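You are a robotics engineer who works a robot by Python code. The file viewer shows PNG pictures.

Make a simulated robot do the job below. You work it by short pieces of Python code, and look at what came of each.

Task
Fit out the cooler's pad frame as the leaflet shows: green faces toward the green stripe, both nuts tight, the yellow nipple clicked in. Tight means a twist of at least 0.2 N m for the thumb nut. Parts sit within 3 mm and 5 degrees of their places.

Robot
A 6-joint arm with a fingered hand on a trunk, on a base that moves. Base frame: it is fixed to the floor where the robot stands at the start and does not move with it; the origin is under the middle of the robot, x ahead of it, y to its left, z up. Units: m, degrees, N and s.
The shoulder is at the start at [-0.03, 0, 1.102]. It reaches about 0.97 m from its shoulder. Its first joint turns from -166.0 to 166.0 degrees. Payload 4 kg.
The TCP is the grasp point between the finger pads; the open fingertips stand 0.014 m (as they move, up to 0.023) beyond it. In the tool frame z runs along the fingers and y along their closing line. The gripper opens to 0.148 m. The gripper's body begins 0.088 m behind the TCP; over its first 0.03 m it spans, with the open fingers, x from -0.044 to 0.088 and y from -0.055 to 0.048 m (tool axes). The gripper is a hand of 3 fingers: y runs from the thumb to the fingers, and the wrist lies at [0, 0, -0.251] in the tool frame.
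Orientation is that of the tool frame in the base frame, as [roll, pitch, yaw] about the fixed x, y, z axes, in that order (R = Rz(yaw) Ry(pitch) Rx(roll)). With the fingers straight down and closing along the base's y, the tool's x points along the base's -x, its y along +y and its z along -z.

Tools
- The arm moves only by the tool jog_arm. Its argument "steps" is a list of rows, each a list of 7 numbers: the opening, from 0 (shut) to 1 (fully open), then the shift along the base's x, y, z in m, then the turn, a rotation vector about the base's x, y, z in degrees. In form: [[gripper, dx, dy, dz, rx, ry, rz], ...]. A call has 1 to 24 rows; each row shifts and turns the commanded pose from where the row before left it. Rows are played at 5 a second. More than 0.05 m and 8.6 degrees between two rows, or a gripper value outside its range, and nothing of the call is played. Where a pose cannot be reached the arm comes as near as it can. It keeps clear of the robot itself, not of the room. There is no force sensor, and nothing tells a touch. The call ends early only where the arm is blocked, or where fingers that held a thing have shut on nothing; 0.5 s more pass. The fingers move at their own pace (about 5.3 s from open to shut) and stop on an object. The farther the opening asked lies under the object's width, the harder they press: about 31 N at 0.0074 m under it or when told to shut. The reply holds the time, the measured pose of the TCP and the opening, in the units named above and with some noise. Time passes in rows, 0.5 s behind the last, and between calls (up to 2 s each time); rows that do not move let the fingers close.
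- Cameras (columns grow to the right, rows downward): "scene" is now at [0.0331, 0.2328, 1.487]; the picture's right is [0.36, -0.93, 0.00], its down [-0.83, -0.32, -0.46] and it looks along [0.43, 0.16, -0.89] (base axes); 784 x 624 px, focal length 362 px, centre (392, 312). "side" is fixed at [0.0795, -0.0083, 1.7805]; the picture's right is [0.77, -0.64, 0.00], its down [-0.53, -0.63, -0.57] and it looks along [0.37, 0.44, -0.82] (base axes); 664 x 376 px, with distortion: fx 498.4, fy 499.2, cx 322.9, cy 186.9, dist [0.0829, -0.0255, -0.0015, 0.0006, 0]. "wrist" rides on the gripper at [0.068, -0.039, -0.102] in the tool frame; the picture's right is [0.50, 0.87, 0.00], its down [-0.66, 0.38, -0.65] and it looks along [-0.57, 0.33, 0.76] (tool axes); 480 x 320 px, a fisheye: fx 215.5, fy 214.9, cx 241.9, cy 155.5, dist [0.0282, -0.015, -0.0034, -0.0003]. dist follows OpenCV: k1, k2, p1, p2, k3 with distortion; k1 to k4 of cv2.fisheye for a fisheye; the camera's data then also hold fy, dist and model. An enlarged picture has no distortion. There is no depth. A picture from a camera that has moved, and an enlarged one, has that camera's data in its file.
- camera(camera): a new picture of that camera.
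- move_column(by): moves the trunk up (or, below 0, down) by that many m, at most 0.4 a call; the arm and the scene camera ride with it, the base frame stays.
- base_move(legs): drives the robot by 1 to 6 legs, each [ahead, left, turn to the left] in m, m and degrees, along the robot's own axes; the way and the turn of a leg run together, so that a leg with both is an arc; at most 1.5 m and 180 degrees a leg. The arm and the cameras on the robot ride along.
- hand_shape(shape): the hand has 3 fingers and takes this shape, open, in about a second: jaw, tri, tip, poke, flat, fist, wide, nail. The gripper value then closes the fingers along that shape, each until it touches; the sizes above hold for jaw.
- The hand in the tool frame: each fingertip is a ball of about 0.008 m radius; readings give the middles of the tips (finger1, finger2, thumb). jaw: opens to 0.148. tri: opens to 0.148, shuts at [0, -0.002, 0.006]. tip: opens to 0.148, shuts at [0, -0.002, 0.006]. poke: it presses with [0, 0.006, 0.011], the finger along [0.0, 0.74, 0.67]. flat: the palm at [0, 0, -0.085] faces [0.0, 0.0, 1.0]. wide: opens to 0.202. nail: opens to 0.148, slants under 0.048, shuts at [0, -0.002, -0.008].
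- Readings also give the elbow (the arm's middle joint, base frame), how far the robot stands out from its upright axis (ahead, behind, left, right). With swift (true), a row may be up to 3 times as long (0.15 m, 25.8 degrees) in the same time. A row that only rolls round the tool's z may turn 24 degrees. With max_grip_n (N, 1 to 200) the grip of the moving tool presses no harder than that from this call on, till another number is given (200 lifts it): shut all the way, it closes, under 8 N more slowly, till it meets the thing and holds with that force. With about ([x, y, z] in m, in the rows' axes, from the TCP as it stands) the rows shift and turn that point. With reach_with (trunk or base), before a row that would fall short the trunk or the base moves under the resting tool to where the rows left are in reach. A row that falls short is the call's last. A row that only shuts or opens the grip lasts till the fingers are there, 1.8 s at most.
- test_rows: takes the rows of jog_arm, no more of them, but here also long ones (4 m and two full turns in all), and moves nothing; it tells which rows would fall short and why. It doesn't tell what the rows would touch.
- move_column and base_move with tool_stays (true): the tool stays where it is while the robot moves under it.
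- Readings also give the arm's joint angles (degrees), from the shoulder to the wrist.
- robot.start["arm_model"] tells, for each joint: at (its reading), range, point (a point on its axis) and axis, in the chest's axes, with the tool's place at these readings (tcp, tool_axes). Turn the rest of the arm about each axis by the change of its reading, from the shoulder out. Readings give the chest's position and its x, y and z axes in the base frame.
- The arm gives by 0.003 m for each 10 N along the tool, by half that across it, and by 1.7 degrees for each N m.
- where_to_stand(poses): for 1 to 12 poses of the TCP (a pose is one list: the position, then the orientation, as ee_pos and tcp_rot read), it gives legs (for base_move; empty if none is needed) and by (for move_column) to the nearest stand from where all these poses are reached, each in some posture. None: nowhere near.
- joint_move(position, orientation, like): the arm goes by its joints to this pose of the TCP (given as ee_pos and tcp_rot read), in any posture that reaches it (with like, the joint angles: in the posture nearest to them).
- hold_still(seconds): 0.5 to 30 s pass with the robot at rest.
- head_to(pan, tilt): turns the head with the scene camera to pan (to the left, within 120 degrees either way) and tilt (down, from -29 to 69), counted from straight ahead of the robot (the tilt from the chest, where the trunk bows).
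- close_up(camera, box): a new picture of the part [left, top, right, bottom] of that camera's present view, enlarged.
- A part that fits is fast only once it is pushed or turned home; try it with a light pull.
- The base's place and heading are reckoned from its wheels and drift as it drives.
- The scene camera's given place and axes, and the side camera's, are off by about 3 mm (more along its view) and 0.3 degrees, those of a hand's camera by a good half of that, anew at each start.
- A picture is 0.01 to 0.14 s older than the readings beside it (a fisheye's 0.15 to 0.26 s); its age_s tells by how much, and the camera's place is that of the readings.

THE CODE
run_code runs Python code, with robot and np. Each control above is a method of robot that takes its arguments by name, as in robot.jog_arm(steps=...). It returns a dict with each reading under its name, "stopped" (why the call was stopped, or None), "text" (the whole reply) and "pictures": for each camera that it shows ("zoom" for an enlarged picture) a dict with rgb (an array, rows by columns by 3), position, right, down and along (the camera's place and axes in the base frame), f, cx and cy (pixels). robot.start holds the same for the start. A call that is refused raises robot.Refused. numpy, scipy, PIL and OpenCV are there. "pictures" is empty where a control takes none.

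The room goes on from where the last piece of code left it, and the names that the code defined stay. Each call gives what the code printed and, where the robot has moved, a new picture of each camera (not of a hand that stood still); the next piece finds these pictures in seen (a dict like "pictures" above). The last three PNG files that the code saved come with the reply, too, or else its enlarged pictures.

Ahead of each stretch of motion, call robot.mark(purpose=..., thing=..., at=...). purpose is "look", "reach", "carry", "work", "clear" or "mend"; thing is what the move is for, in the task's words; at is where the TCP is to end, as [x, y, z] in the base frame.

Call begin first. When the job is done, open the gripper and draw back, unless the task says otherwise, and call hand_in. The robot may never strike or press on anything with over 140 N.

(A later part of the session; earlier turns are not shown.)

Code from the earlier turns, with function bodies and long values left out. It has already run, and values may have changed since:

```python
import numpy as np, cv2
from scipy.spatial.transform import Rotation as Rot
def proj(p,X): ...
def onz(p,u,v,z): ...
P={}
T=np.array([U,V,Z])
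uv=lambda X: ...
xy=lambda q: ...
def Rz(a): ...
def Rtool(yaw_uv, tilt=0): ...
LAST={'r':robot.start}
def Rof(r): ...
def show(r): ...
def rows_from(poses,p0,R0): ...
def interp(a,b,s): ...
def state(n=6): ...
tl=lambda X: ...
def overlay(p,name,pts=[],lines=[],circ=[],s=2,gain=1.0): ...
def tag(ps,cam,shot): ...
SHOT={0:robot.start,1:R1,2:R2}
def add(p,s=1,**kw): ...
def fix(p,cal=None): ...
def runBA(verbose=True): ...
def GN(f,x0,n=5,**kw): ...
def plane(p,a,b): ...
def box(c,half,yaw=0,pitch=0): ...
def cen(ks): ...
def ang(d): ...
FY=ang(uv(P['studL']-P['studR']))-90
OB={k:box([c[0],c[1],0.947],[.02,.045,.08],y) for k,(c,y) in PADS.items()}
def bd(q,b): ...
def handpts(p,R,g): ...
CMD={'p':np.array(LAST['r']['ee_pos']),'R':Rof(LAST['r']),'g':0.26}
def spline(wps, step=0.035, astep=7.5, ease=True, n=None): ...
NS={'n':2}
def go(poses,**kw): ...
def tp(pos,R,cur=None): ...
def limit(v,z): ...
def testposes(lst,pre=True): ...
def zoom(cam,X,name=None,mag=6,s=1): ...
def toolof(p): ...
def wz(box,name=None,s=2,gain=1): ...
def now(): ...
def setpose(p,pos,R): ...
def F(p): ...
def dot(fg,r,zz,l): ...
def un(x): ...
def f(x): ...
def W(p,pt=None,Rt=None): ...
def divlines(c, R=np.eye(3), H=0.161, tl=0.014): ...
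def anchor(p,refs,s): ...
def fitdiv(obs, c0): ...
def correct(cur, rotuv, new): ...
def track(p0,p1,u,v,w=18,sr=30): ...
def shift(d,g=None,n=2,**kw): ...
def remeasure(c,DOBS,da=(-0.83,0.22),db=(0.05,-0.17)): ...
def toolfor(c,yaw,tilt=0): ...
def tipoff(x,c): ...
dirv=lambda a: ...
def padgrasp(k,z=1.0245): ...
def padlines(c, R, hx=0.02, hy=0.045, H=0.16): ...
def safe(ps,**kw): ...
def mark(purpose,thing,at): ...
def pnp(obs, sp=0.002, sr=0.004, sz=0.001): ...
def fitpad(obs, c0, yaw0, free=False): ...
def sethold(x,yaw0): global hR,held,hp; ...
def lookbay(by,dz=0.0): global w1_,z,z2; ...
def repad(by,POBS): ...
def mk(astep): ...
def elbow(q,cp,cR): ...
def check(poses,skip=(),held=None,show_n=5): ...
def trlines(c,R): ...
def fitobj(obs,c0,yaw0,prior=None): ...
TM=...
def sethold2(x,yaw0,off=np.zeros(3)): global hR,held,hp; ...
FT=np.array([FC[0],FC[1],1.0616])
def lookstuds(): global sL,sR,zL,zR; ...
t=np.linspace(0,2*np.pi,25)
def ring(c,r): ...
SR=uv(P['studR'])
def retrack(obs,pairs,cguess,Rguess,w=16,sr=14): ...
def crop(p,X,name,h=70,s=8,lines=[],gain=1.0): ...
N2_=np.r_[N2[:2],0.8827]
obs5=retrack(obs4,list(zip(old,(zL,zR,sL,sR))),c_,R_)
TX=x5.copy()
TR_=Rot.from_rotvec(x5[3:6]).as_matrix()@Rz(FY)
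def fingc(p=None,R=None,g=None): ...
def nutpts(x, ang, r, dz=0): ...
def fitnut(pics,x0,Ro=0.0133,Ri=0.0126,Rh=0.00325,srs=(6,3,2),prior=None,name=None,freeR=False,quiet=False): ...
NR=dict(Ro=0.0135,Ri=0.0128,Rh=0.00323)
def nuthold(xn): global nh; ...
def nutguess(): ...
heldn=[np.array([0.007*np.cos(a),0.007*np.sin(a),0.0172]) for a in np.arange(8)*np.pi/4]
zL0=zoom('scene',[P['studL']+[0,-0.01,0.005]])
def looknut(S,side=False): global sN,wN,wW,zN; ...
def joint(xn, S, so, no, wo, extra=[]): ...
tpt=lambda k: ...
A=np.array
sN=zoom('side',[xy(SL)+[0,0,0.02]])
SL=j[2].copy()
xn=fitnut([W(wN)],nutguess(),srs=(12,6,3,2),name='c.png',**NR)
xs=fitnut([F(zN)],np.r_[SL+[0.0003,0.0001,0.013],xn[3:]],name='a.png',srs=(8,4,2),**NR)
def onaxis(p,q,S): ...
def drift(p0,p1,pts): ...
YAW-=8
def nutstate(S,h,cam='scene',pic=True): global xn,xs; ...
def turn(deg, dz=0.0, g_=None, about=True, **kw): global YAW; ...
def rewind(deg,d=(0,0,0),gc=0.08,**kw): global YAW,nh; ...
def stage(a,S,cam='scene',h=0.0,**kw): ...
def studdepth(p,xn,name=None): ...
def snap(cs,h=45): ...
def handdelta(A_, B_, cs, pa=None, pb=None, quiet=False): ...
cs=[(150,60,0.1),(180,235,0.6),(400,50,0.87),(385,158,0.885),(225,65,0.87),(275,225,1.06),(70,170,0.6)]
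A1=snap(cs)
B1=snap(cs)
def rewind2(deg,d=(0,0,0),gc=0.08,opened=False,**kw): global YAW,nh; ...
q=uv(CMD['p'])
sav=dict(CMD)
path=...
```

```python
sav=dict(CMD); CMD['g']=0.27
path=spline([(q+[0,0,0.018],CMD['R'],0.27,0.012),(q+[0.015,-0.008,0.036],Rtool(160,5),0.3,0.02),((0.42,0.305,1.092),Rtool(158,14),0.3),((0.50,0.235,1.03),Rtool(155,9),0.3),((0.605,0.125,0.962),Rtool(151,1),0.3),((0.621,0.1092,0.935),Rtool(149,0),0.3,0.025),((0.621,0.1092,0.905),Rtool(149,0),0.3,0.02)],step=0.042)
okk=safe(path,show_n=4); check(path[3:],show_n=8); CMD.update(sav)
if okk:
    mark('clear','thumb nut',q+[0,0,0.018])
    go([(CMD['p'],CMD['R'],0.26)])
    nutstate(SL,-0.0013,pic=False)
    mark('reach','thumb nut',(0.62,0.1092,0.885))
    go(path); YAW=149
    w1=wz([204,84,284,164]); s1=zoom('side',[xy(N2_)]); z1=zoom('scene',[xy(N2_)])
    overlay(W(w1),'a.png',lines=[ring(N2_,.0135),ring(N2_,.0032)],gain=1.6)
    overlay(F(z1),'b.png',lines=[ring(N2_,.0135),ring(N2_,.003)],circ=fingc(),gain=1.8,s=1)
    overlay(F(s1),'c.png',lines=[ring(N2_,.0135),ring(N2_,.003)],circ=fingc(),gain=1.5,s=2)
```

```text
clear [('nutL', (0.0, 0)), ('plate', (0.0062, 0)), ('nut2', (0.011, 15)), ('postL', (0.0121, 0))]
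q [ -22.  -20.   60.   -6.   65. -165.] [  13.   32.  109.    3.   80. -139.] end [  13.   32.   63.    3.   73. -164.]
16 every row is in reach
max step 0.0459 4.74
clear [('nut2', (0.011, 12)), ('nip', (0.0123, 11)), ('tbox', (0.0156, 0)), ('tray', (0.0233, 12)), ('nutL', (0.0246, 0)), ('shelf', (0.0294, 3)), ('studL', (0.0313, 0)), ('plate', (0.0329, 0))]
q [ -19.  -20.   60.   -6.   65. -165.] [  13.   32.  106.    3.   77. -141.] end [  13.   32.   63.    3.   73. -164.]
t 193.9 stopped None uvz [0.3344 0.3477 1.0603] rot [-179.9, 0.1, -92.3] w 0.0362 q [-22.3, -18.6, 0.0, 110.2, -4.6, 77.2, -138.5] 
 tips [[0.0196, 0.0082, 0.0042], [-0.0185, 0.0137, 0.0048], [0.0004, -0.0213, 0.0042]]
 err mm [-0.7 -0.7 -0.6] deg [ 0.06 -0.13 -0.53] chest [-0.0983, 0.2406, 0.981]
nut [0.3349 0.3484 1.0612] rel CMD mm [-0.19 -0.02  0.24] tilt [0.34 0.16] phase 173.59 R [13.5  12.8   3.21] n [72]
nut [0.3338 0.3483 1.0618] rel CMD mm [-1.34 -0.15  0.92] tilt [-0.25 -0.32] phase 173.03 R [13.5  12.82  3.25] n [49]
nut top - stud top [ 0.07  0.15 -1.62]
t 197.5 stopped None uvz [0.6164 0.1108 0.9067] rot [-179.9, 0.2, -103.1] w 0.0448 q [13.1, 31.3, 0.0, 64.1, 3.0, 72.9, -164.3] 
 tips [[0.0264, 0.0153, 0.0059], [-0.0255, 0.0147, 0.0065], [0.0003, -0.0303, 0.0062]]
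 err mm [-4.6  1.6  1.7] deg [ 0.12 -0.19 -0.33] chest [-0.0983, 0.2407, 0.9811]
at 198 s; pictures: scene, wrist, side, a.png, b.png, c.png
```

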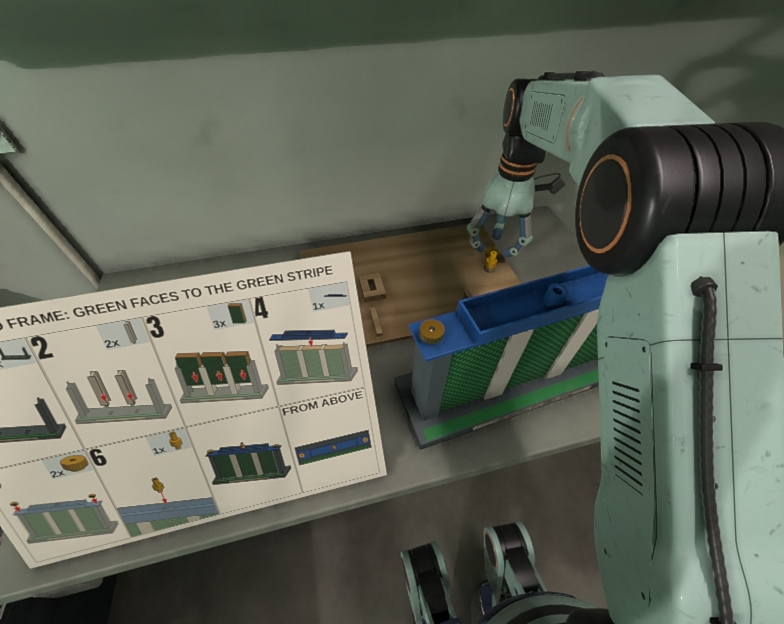

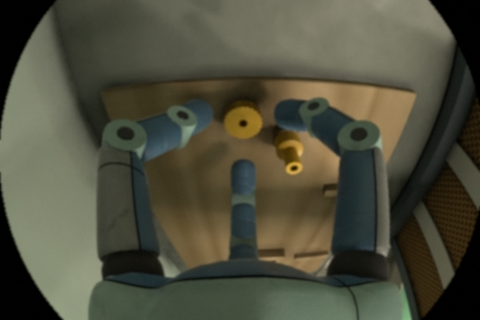

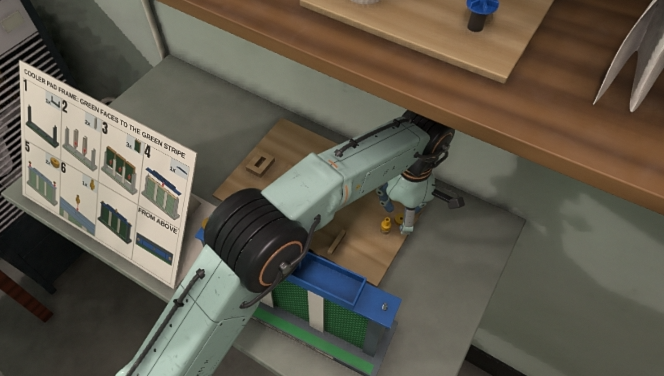

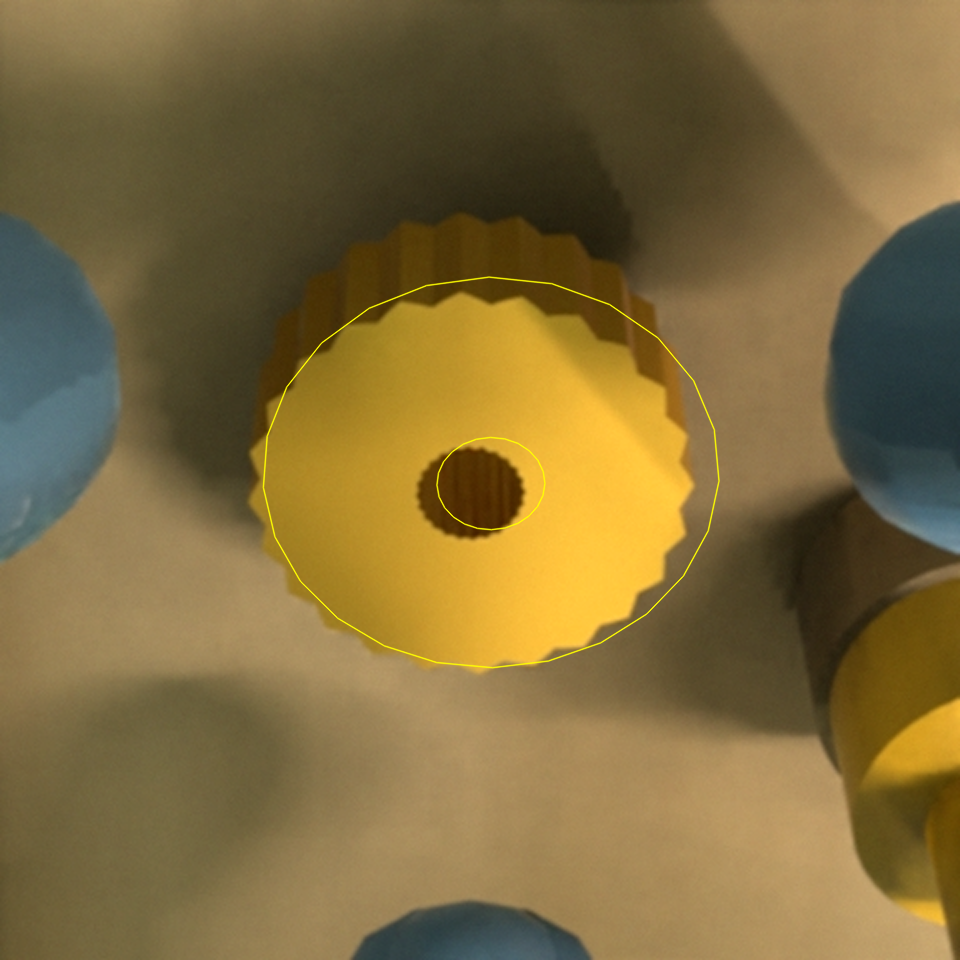

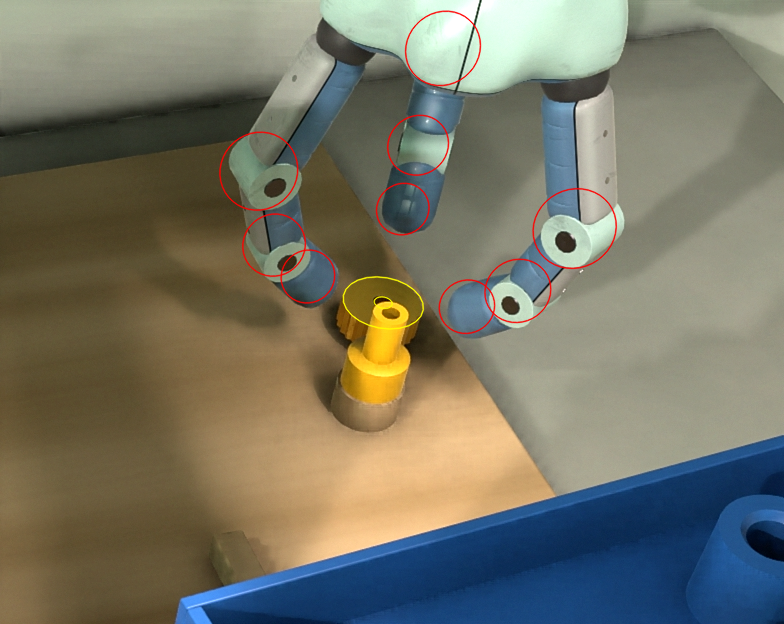

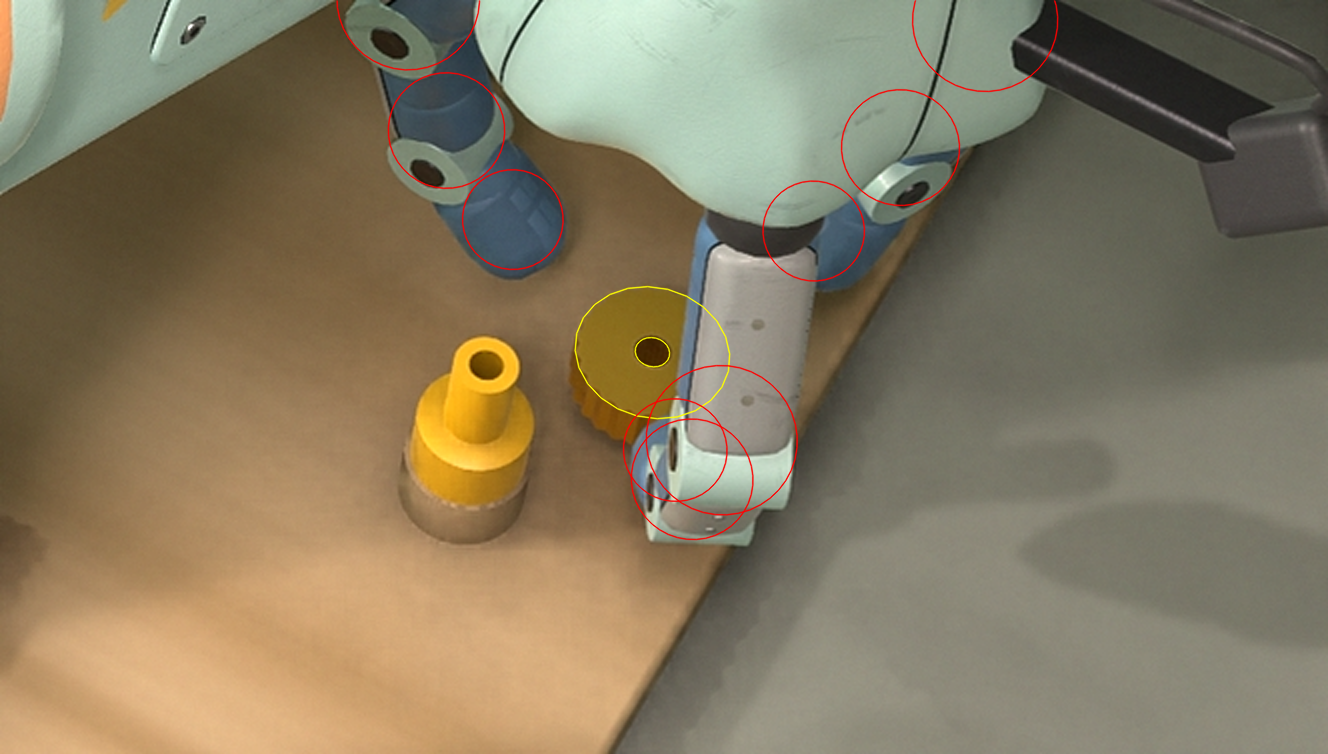

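```python
pw=W(w1); X=uv(onz(pw,471/2,492/2,0.8815)); a0=uv(onz(pw,462/2,293/2,0.8815))-X
xn=fitnut([pw],np.r_[X,0,0,np.arctan2(a0[1],a0[0])],**NR)
wnip=W(wz([250,110,330,190])); znip=F(z1); snip=F(s1)
dv=xn[:3]-uv(pw['position']); dv/=np.linalg.norm(dv); Xc=xn[:3]+dv*0.0005; print(Xc)
assert np.linalg.norm(Xc-N2_)<0.004
tgt=np.r_[Xc[:2],Xc[2]+0.002]
ps=spline([(tgt,CMD['R'],0.27)],n=3)
ps+=[(ps[-1][0],ps[-1][1],0.08)]
go(ps,max_grip_n=10)
w1=wz([202,102,282,182]); pw=W(w1)
xn=fitnut([pw],np.r_[tgt+[0,0,-0.001],xn[3:]],srs=(14,8,4,2),name='a.png',**NR); nuthold(xn)
s1=zoom('side',[xy(N2_)]); overlay(F(s1),'c.png',lines=[ring(N2_,.0135),ring(N2_,.003)],gain=1.5,s=2)
```

```text
nut [0.6212 0.1113 0.8803] rel CMD mm [  0.21   2.13 -24.66] tilt [-0.01  0.3 ] phase -88.29 R [13.5  12.8   3.19] n [71]
[0.6212 0.1116 0.8799]
t 199.4 stopped None uvz [0.6196 0.1133 0.8849] rot [-179.5, 0.1, -103.1] w 0.0254 q [12.6, 32.2, 0.0, 66.3, 2.8, 69.5, -163.9] 
 tips [[0.0177, 0.0103, 0.005], [-0.0154, 0.0091, 0.0055], [-0.0001, -0.02, 0.0051]]
 err mm [-1.6  1.7  3. ] deg [-0.17 -0.48 -0.33] chest [-0.0986, 0.2405, 0.981]
nut [0.6207 0.1105 0.882 ] rel CMD mm [-0.57 -1.14  0.11] tilt [ 0.68 -0.01] phase -90.54 R [13.5  12.8   3.19] n [70]
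at 199 s; pictures: scene, wrist, side, a.png, c.png
```

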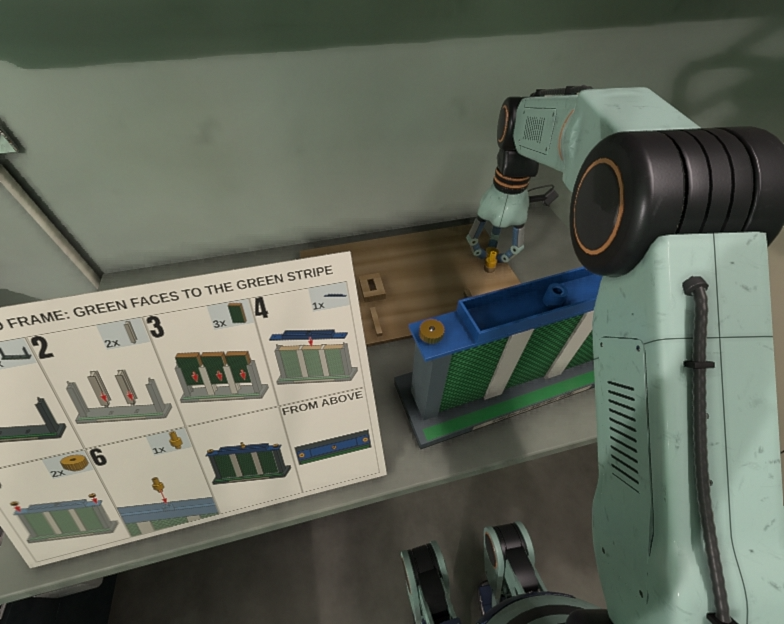

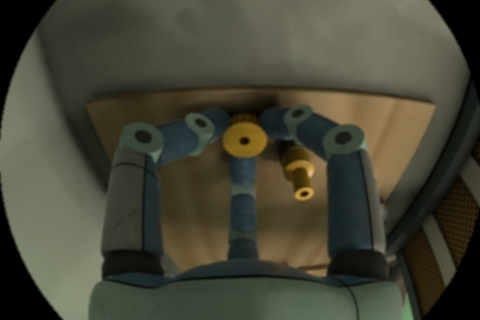

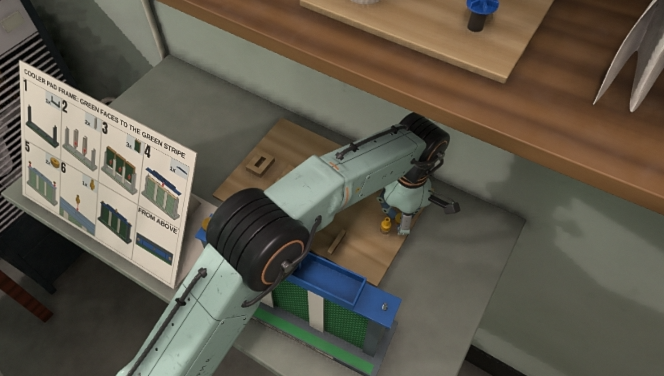

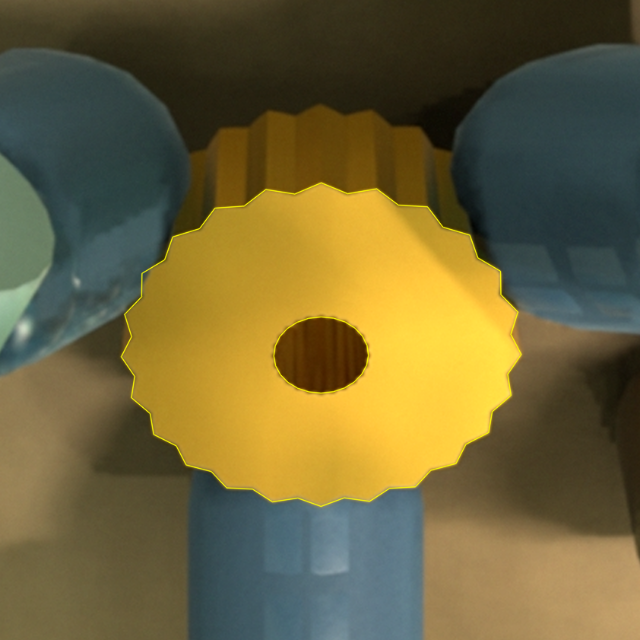

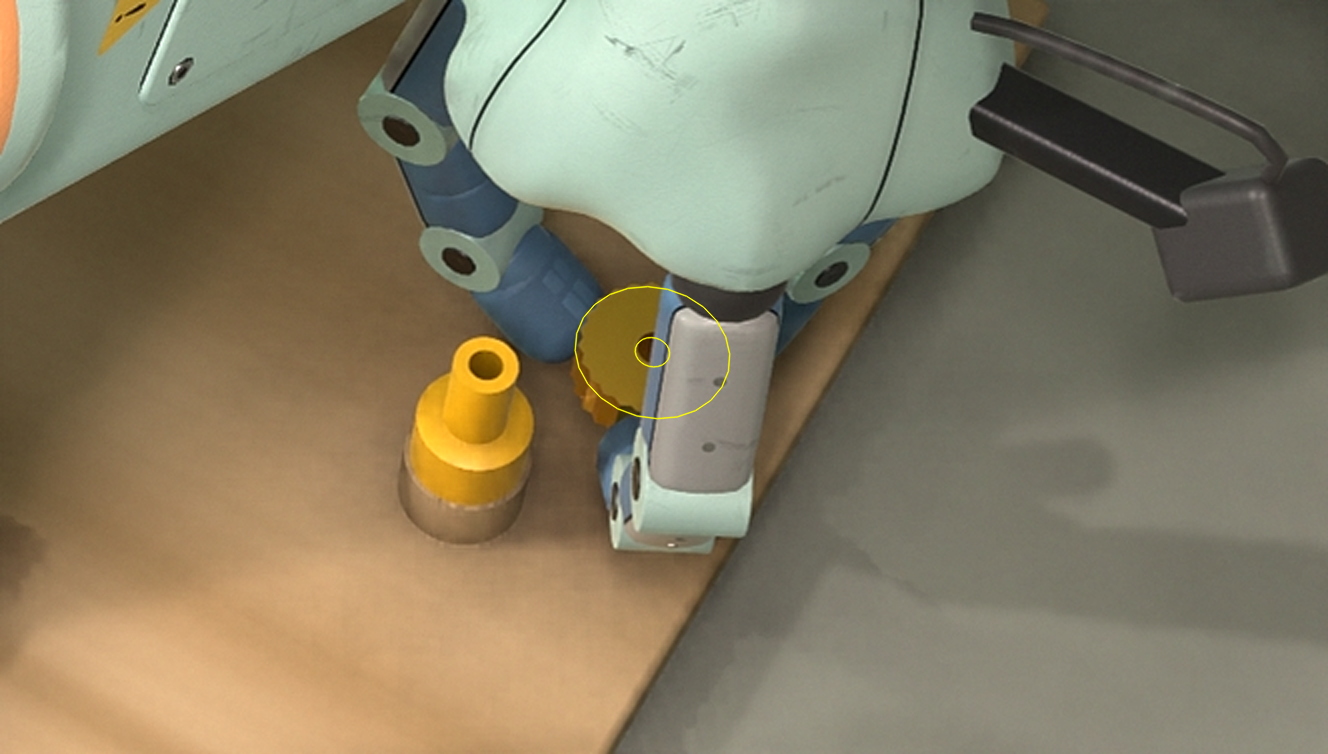

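```python
wnip2=W(wz([260,132,340,212]))
q=uv(CMD['p']); g=0.08
path=spline([(q+[0,0,0.052],CMD['R'],g,0.022),((0.54,0.085,1.015),Rtool(144,7),g),((0.455,0.056,1.086),Rtool(137,14),g),((0.40,0.041,1.097),Rtool(132,7),g),(SR+[0.001,0.0,0.031],Rtool(129,0),g,0.022)],step=0.04)
okk=safe(path,skip=('nut2',),held=heldn,show_n=8)
if okk:
    mark('carry','thumb nut',SR+[0,0,0.004])
    go(path); YAW=129
    looknut(SR,side=True)
    xn=fitnut([W(wN)],nutguess(),**NR); nuthold(xn)
    L2=[ring(SR,.002),ring(xn[:3],.0135),ring(xn[:3],.0032)]
    overlay(F(zN),'a.png',lines=L2,gain=1.6); overlay(F(sN),'b.png',lines=L2,gain=1.6); overlay(W(wN),'c.png',lines=L2,gain=1.6)
```

```text
clear [('nip', (0.0057, 1)), ('tray*', (0.0072, 0)), ('tray', (0.0097, 0)), ('studR*', (0.0136, 12)), ('nip*', (0.0169, 0)), ('studR', (0.0178, 12)), ('shelf', (0.0209, 7)), ('tbox', (0.0283, 12))]
q [  13.   -5.   60.    3.   70. -172.] [  38.   33.   91.   14.   84. -164.] end [  38.   -5.   91.    7.   84. -169.]
13 every row is in reach
max step 0.0435 5.2
t 202.4 stopped None uvz [0.3632 0.0333 1.0928] rot [-179.8, -0.1, -123.0] w 0.0249 q [37.8, -5.1, 0.0, 91.7, 7.2, 83.7, -168.4] 
 tips [[0.0174, 0.0084, 0.0052], [-0.0154, 0.0091, 0.0055], [-0.0001, -0.02, 0.0051]]
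 err mm [-1.  -0.7  0.1] deg [-0.22 -0.05 -0.23] chest [-0.0984, 0.2406, 0.981]
nut [0.3632 0.0326 1.0927] rel CMD mm [-1.03 -1.27 -0.  ] tilt [ 1.37 -0.34] phase -109.04 R [13.5  12.8   3.22] n [68]
at 202 s; pictures: scene, wrist, side, a.png, b.png, c.png
```

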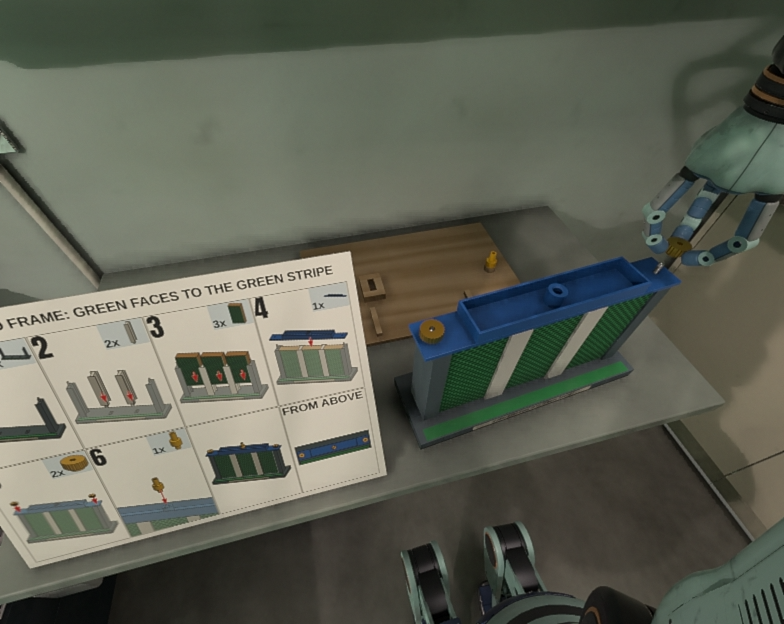

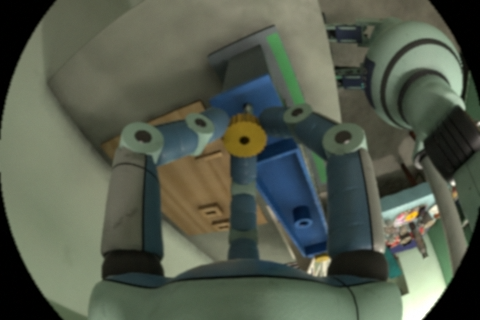

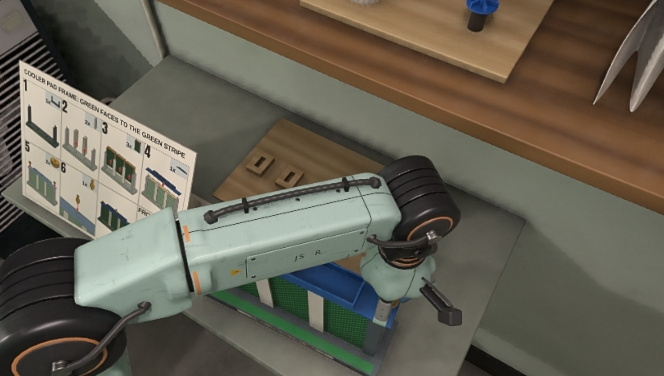

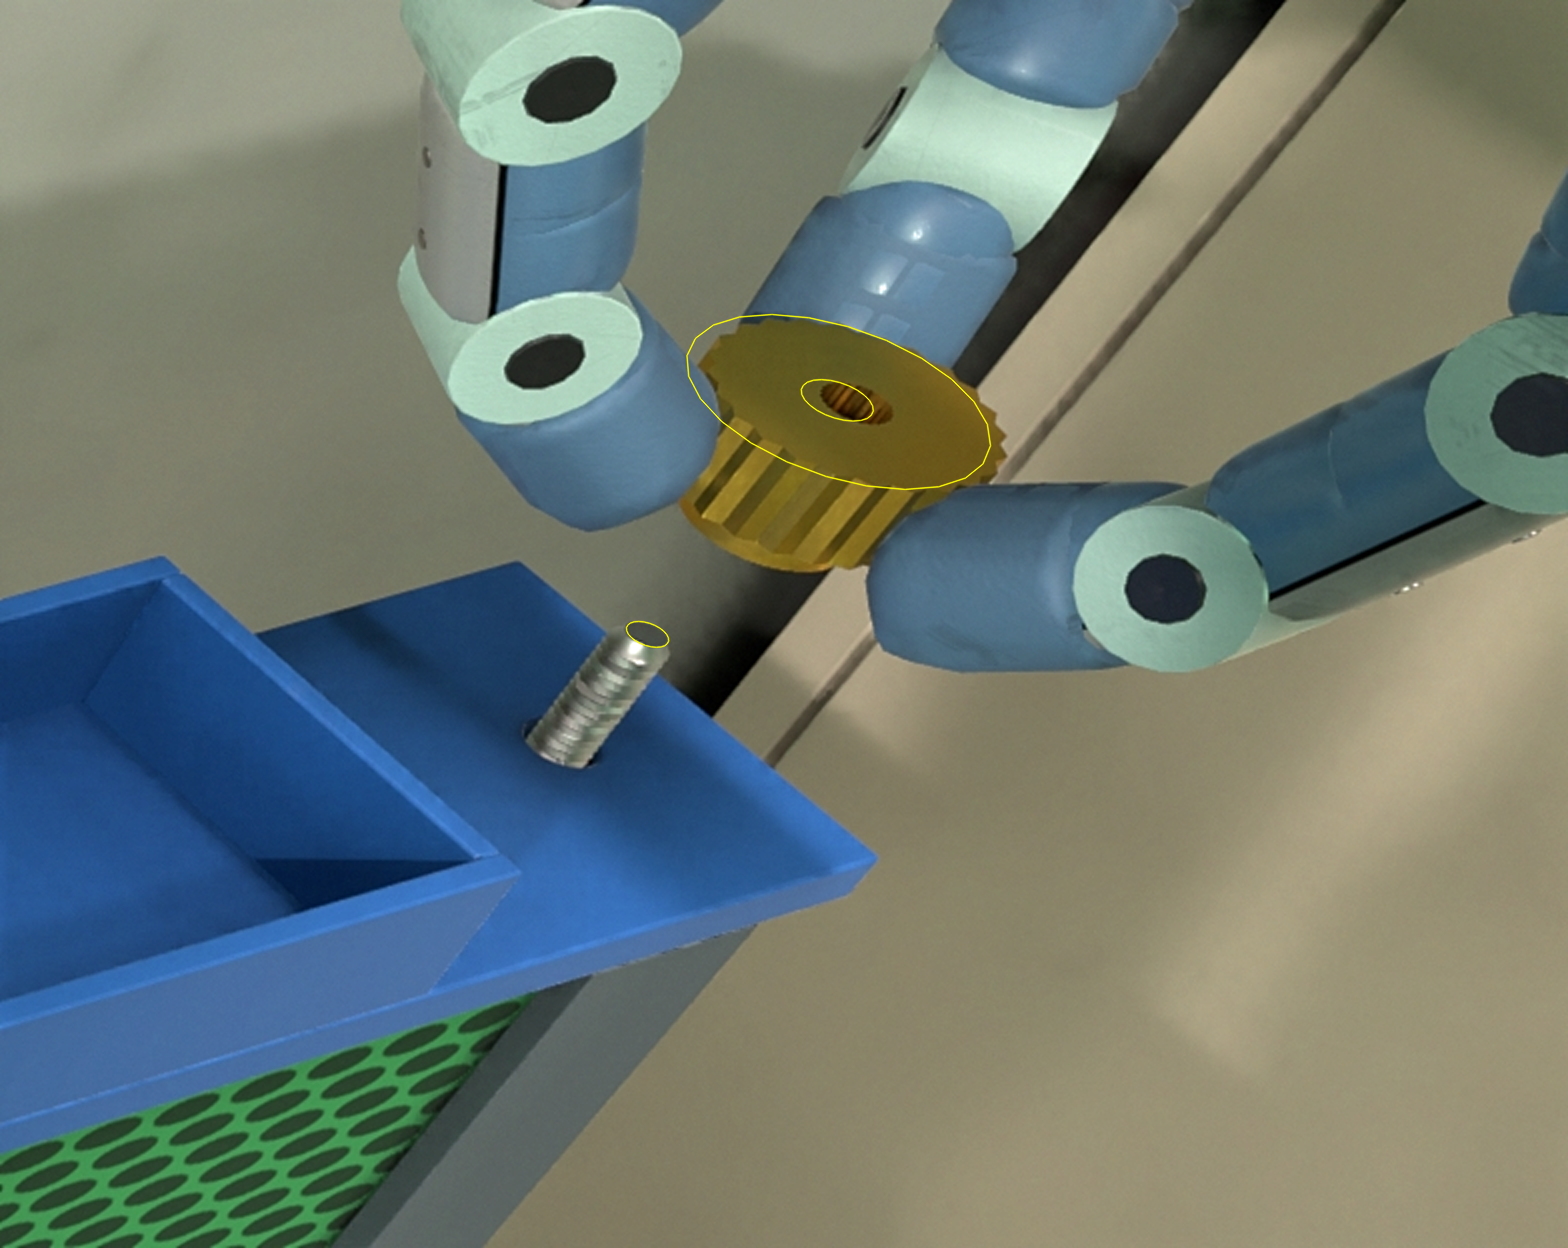

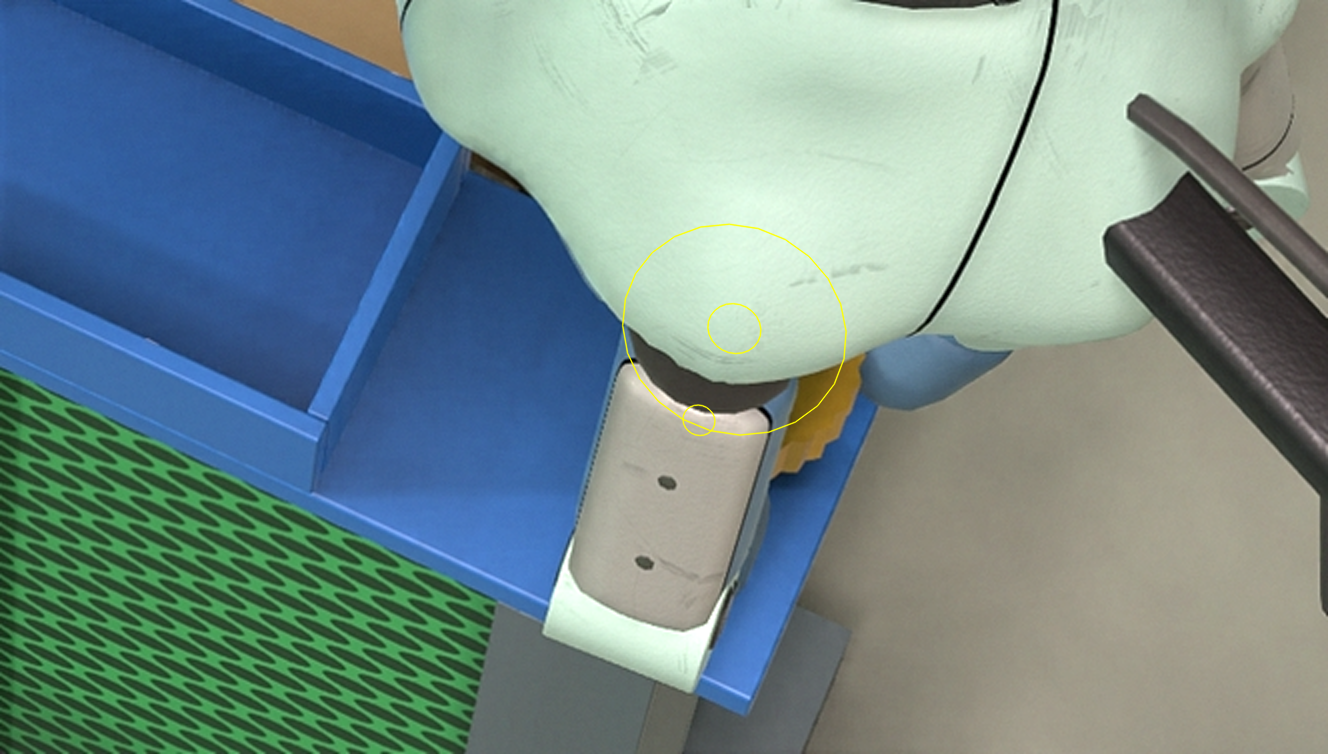

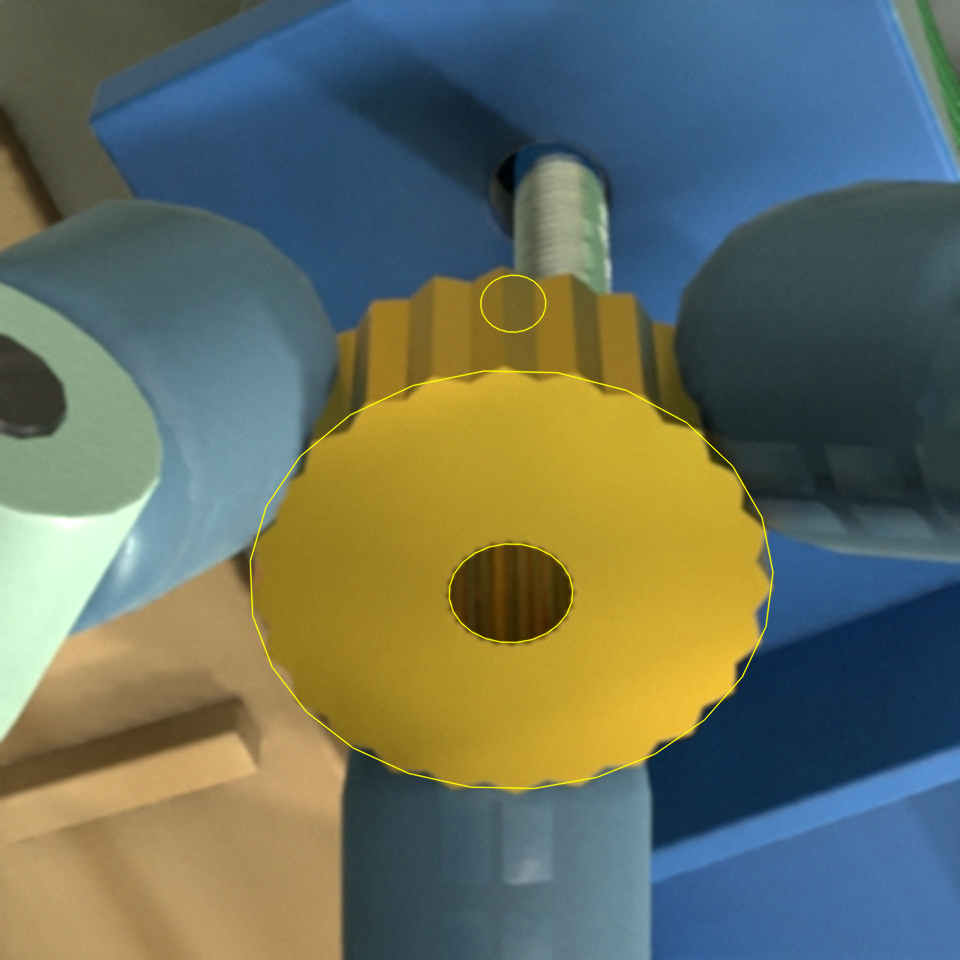

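```python
zL=zoom('scene',[P['studL']+[0,-0.01,0.005]])
o5=[o for o in obs5 if o[0]['cam']=='scene' and o[2][1]>0]
oL=retrack(o5,[(o5[0][0],zL)],TX[:3]+[0,-0.001,0],TR_)
oR=[(F(zN),2,TM[k],*q) for k,q in dict(ebr=(518,562),efr=(877,858),bbr=(163,556),bfr=(521,874)).items()]+[(F(sN),2,TM[k],*q) for k,q in dict(bfr=(320,441),efr=(749,699)).items()]
TX=fitobj(oL+oR,FT,FY); TR_=Rot.from_rotvec(TX[3:6]).as_matrix()@Rz(FY)
wW=wz([200,60,310,170])
overlay(W(wW),'b.png',pts=[xy(tpt(k)) for k in ('ebr','efr','bfr')],gain=1.6)
xs=fitnut([F(zN)],np.r_[uv(onz(F(zN),856/2,404/2,1.0925)),xn[3:]],name='a.png',**NR); qn=proj(F(zN),xy(xs[:3]))[0]; print(qn*2)
```

```text
scene (0.025, 0.1753, 0.006) [-0.2  2.2] 0.999
scene (-0.025, 0.1753, 0.006) [-2.2 -0.8] 0.996
scene (0.025, 0.1153, 0.024) [ 2.8 -0. ] 0.985
scene (-0.025, 0.1153, 0.024) [ 2.1 -3.2] 0.727
rms 1.05 off mm [  0.61  -0.69 -22.43] rot [-0.02  0.11  0.01]
nut [0.3615 0.0324 1.0935] rel CMD mm [-2.67 -1.47  0.86] tilt [ 1.46 -0.31] phase -109.6 R [13.5  12.8   3.21] n [39]
[856.3098 403.4072]
at 202 s; pictures: b.png, a.png
```

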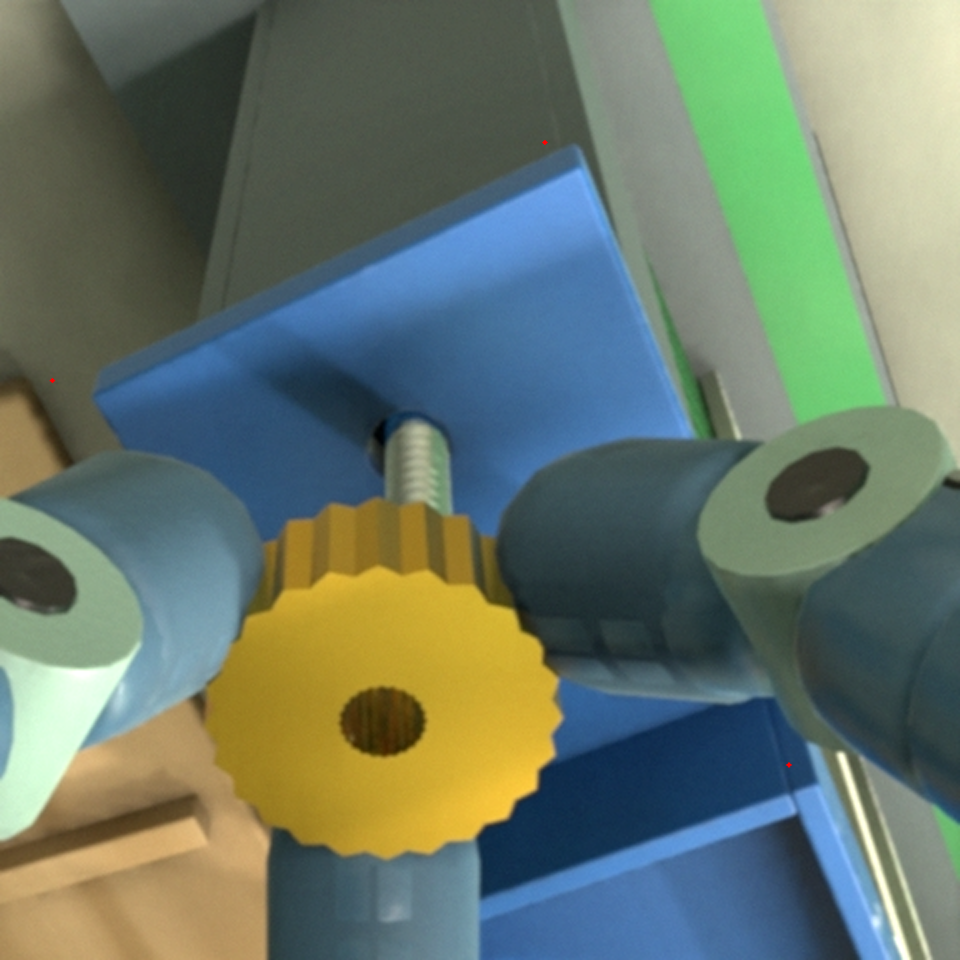

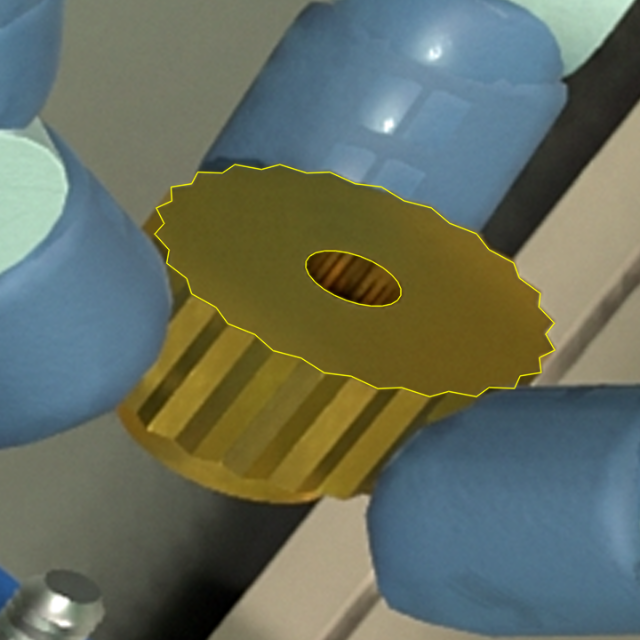

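```python
ex=[(wW,tpt('ebr'),A([96,396])/2),(wW,tpt('efr'),A([583,165])/2),(wW,tpt('bfr'),A([818,785])/2),(wN,tpt('hR'),A([550,196])/2),(wN,tpt('ebr'),A([92,121])/2)]
j=joint(xn,SR,[(F(zN),A([647.5,634])/2)],[(F(zN),qn)],[],ex)
pt_=CMD['p']+xy(j[0][:3]); Rt_=T.T@Rot.from_rotvec(j[0][3:6]).as_matrix()@T@CMD['R']
print([(proj(W(p,pt_,Rt_),xy(X))[0]-q).round(1) for p,X,q in ex])
print(proj(W(wN,pt_,Rt_),xy(A([j[2]-[0,0,.016],j[2]-[0,0,.005]])))*2)
overlay(W(wN,pt_,Rt_),'c.png',lines=[ring(j[2]-[0,0,.0162],.003),ring(j[2]-[0,0,.005],.003),ring(tpt('hR'),.004)],gain=1.6)
xx=np.r_[j[1],xn[3:]]
crop(F(sN),xy(j[1]),'b.png',h=80,s=6,lines=[nutpts(xx,t,.0135),nutpts(xx,t,.0135,-.01)],gain=1.5);
```

```text
rms 2.52 hand off [ 0.65 -3.04 -0.33] [ 0.16 -2.34 -0.26] dS [ 0.02 -0.    0.02] dd 0.08 nut-stud [ 0.61 -4.26 30.54] tcp-stud [ 1.63 -3.04 30.65]
[array([-2. ,  0.1]), array([0.2, 1.9]), array([-0.1,  2.2]), array([-0.3,  0.3]), array([-2. , -0.2])]
[[562.2046 206.7237]
 [559.9069 294.1813]]
at 202 s; pictures: c.png, b.png
```

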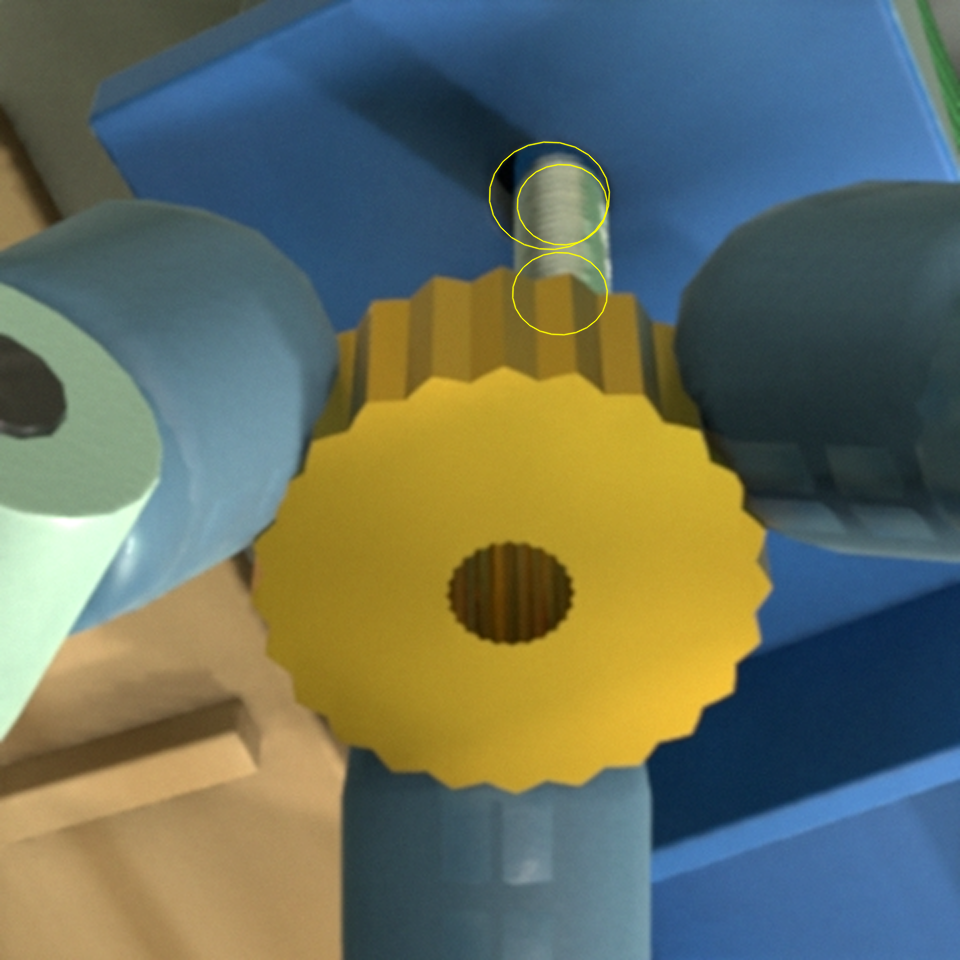

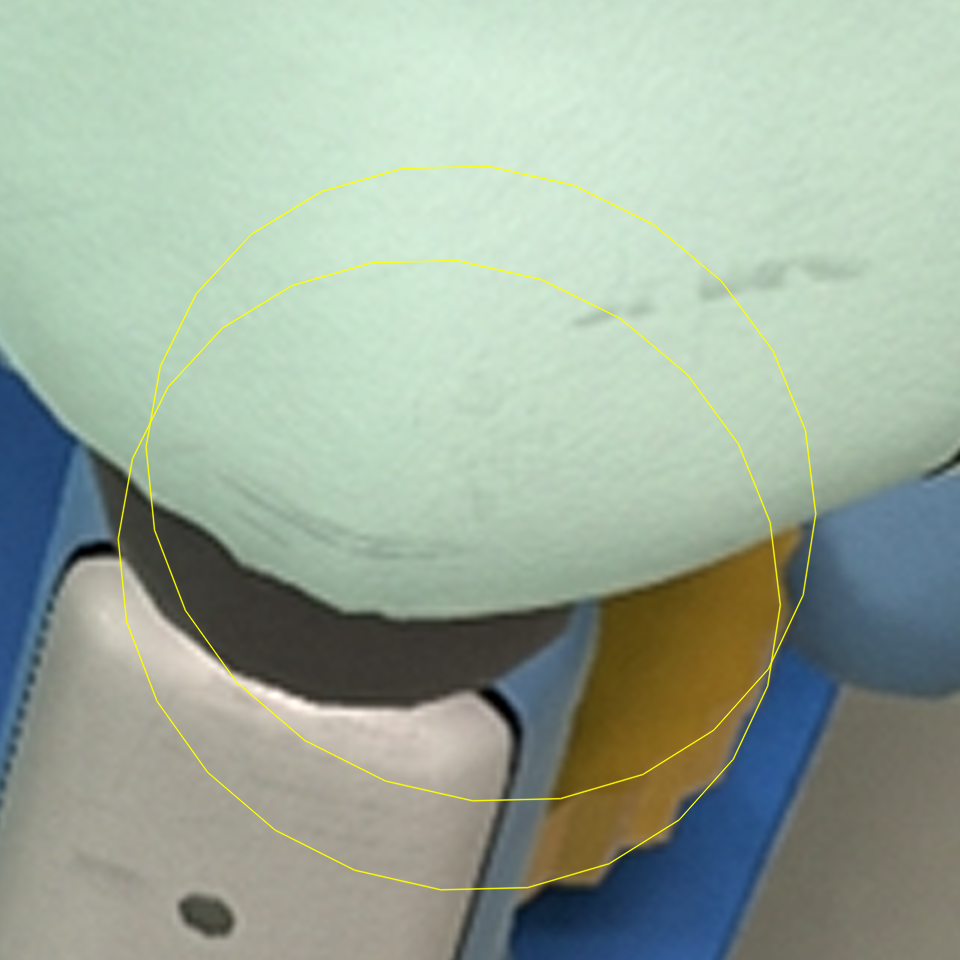

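```python
print({k:v for k,v in wN.items() if k!='rgb'}); print({k:v for k,v in wW.items() if k!='rgb'}); print({k:v for k,v in zN.items() if k!='rgb'})
wN0,zN0,sN0=wN,zN,sN
looknut(SR,side=True)
print(track(wN0,wN,46,60.5,sr=30),track(zN0,zN,428,202),wN.get('age_s'))
now()
overlay(W(wN),'c.png',lines=L2,gain=1.6)
```

```text
{'position': array([0.3297, 0.0659, 1.1941]), 'right': array([-0.9985,  0.0544, -0.0036]), 'down': array([0.0389, 0.7577, 0.6514]), 'along': array([ 0.0381,  0.6504, -0.7587]), 'f': 1245.0, 'cx': 239.1, 'cy': 382.7, 'age_s': 0.231, 'cam': 'wrist', 'shot': 86}
{'position': array([0.3297, 0.0659, 1.1941]), 'right': array([-0.9985,  0.0544, -0.0036]), 'down': array([0.0389, 0.7577, 0.6514]), 'along': array([ 0.0381,  0.6504, -0.7587]), 'f': 856.8, 'cx': 180.2, 'cy': 420.0, 'age_s': 0.231, 'cam': 'wrist', 'shot': 86}
{'position': array([-0.0311,  0.4629,  1.374 ]), 'right': array([ 0.0762, -0.9971,  0.    ]), 'down': array([-0.7638, -0.0584, -0.6428]), 'along': array([ 0.6409,  0.0489, -0.7661]), 'f': 2169.7, 'cx': -1300.0, 'cy': 612.0, 'age_s': 0.033, 'cam': 'scene', 'shot': 86}
(np.float64(46.046637922525406), np.float64(60.58050984889269), np.float32(0.9598537)) (np.float64(427.9866371015087), np.float64(201.99499406525865), np.float32(0.998682)) 0.231
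cam-tool [0.3624 0.0318 1.0921] [-0.26 -0.11 -0.35] cmd [0.3642 0.0339 1.0927]
at 202 s; pictures: c.png
```

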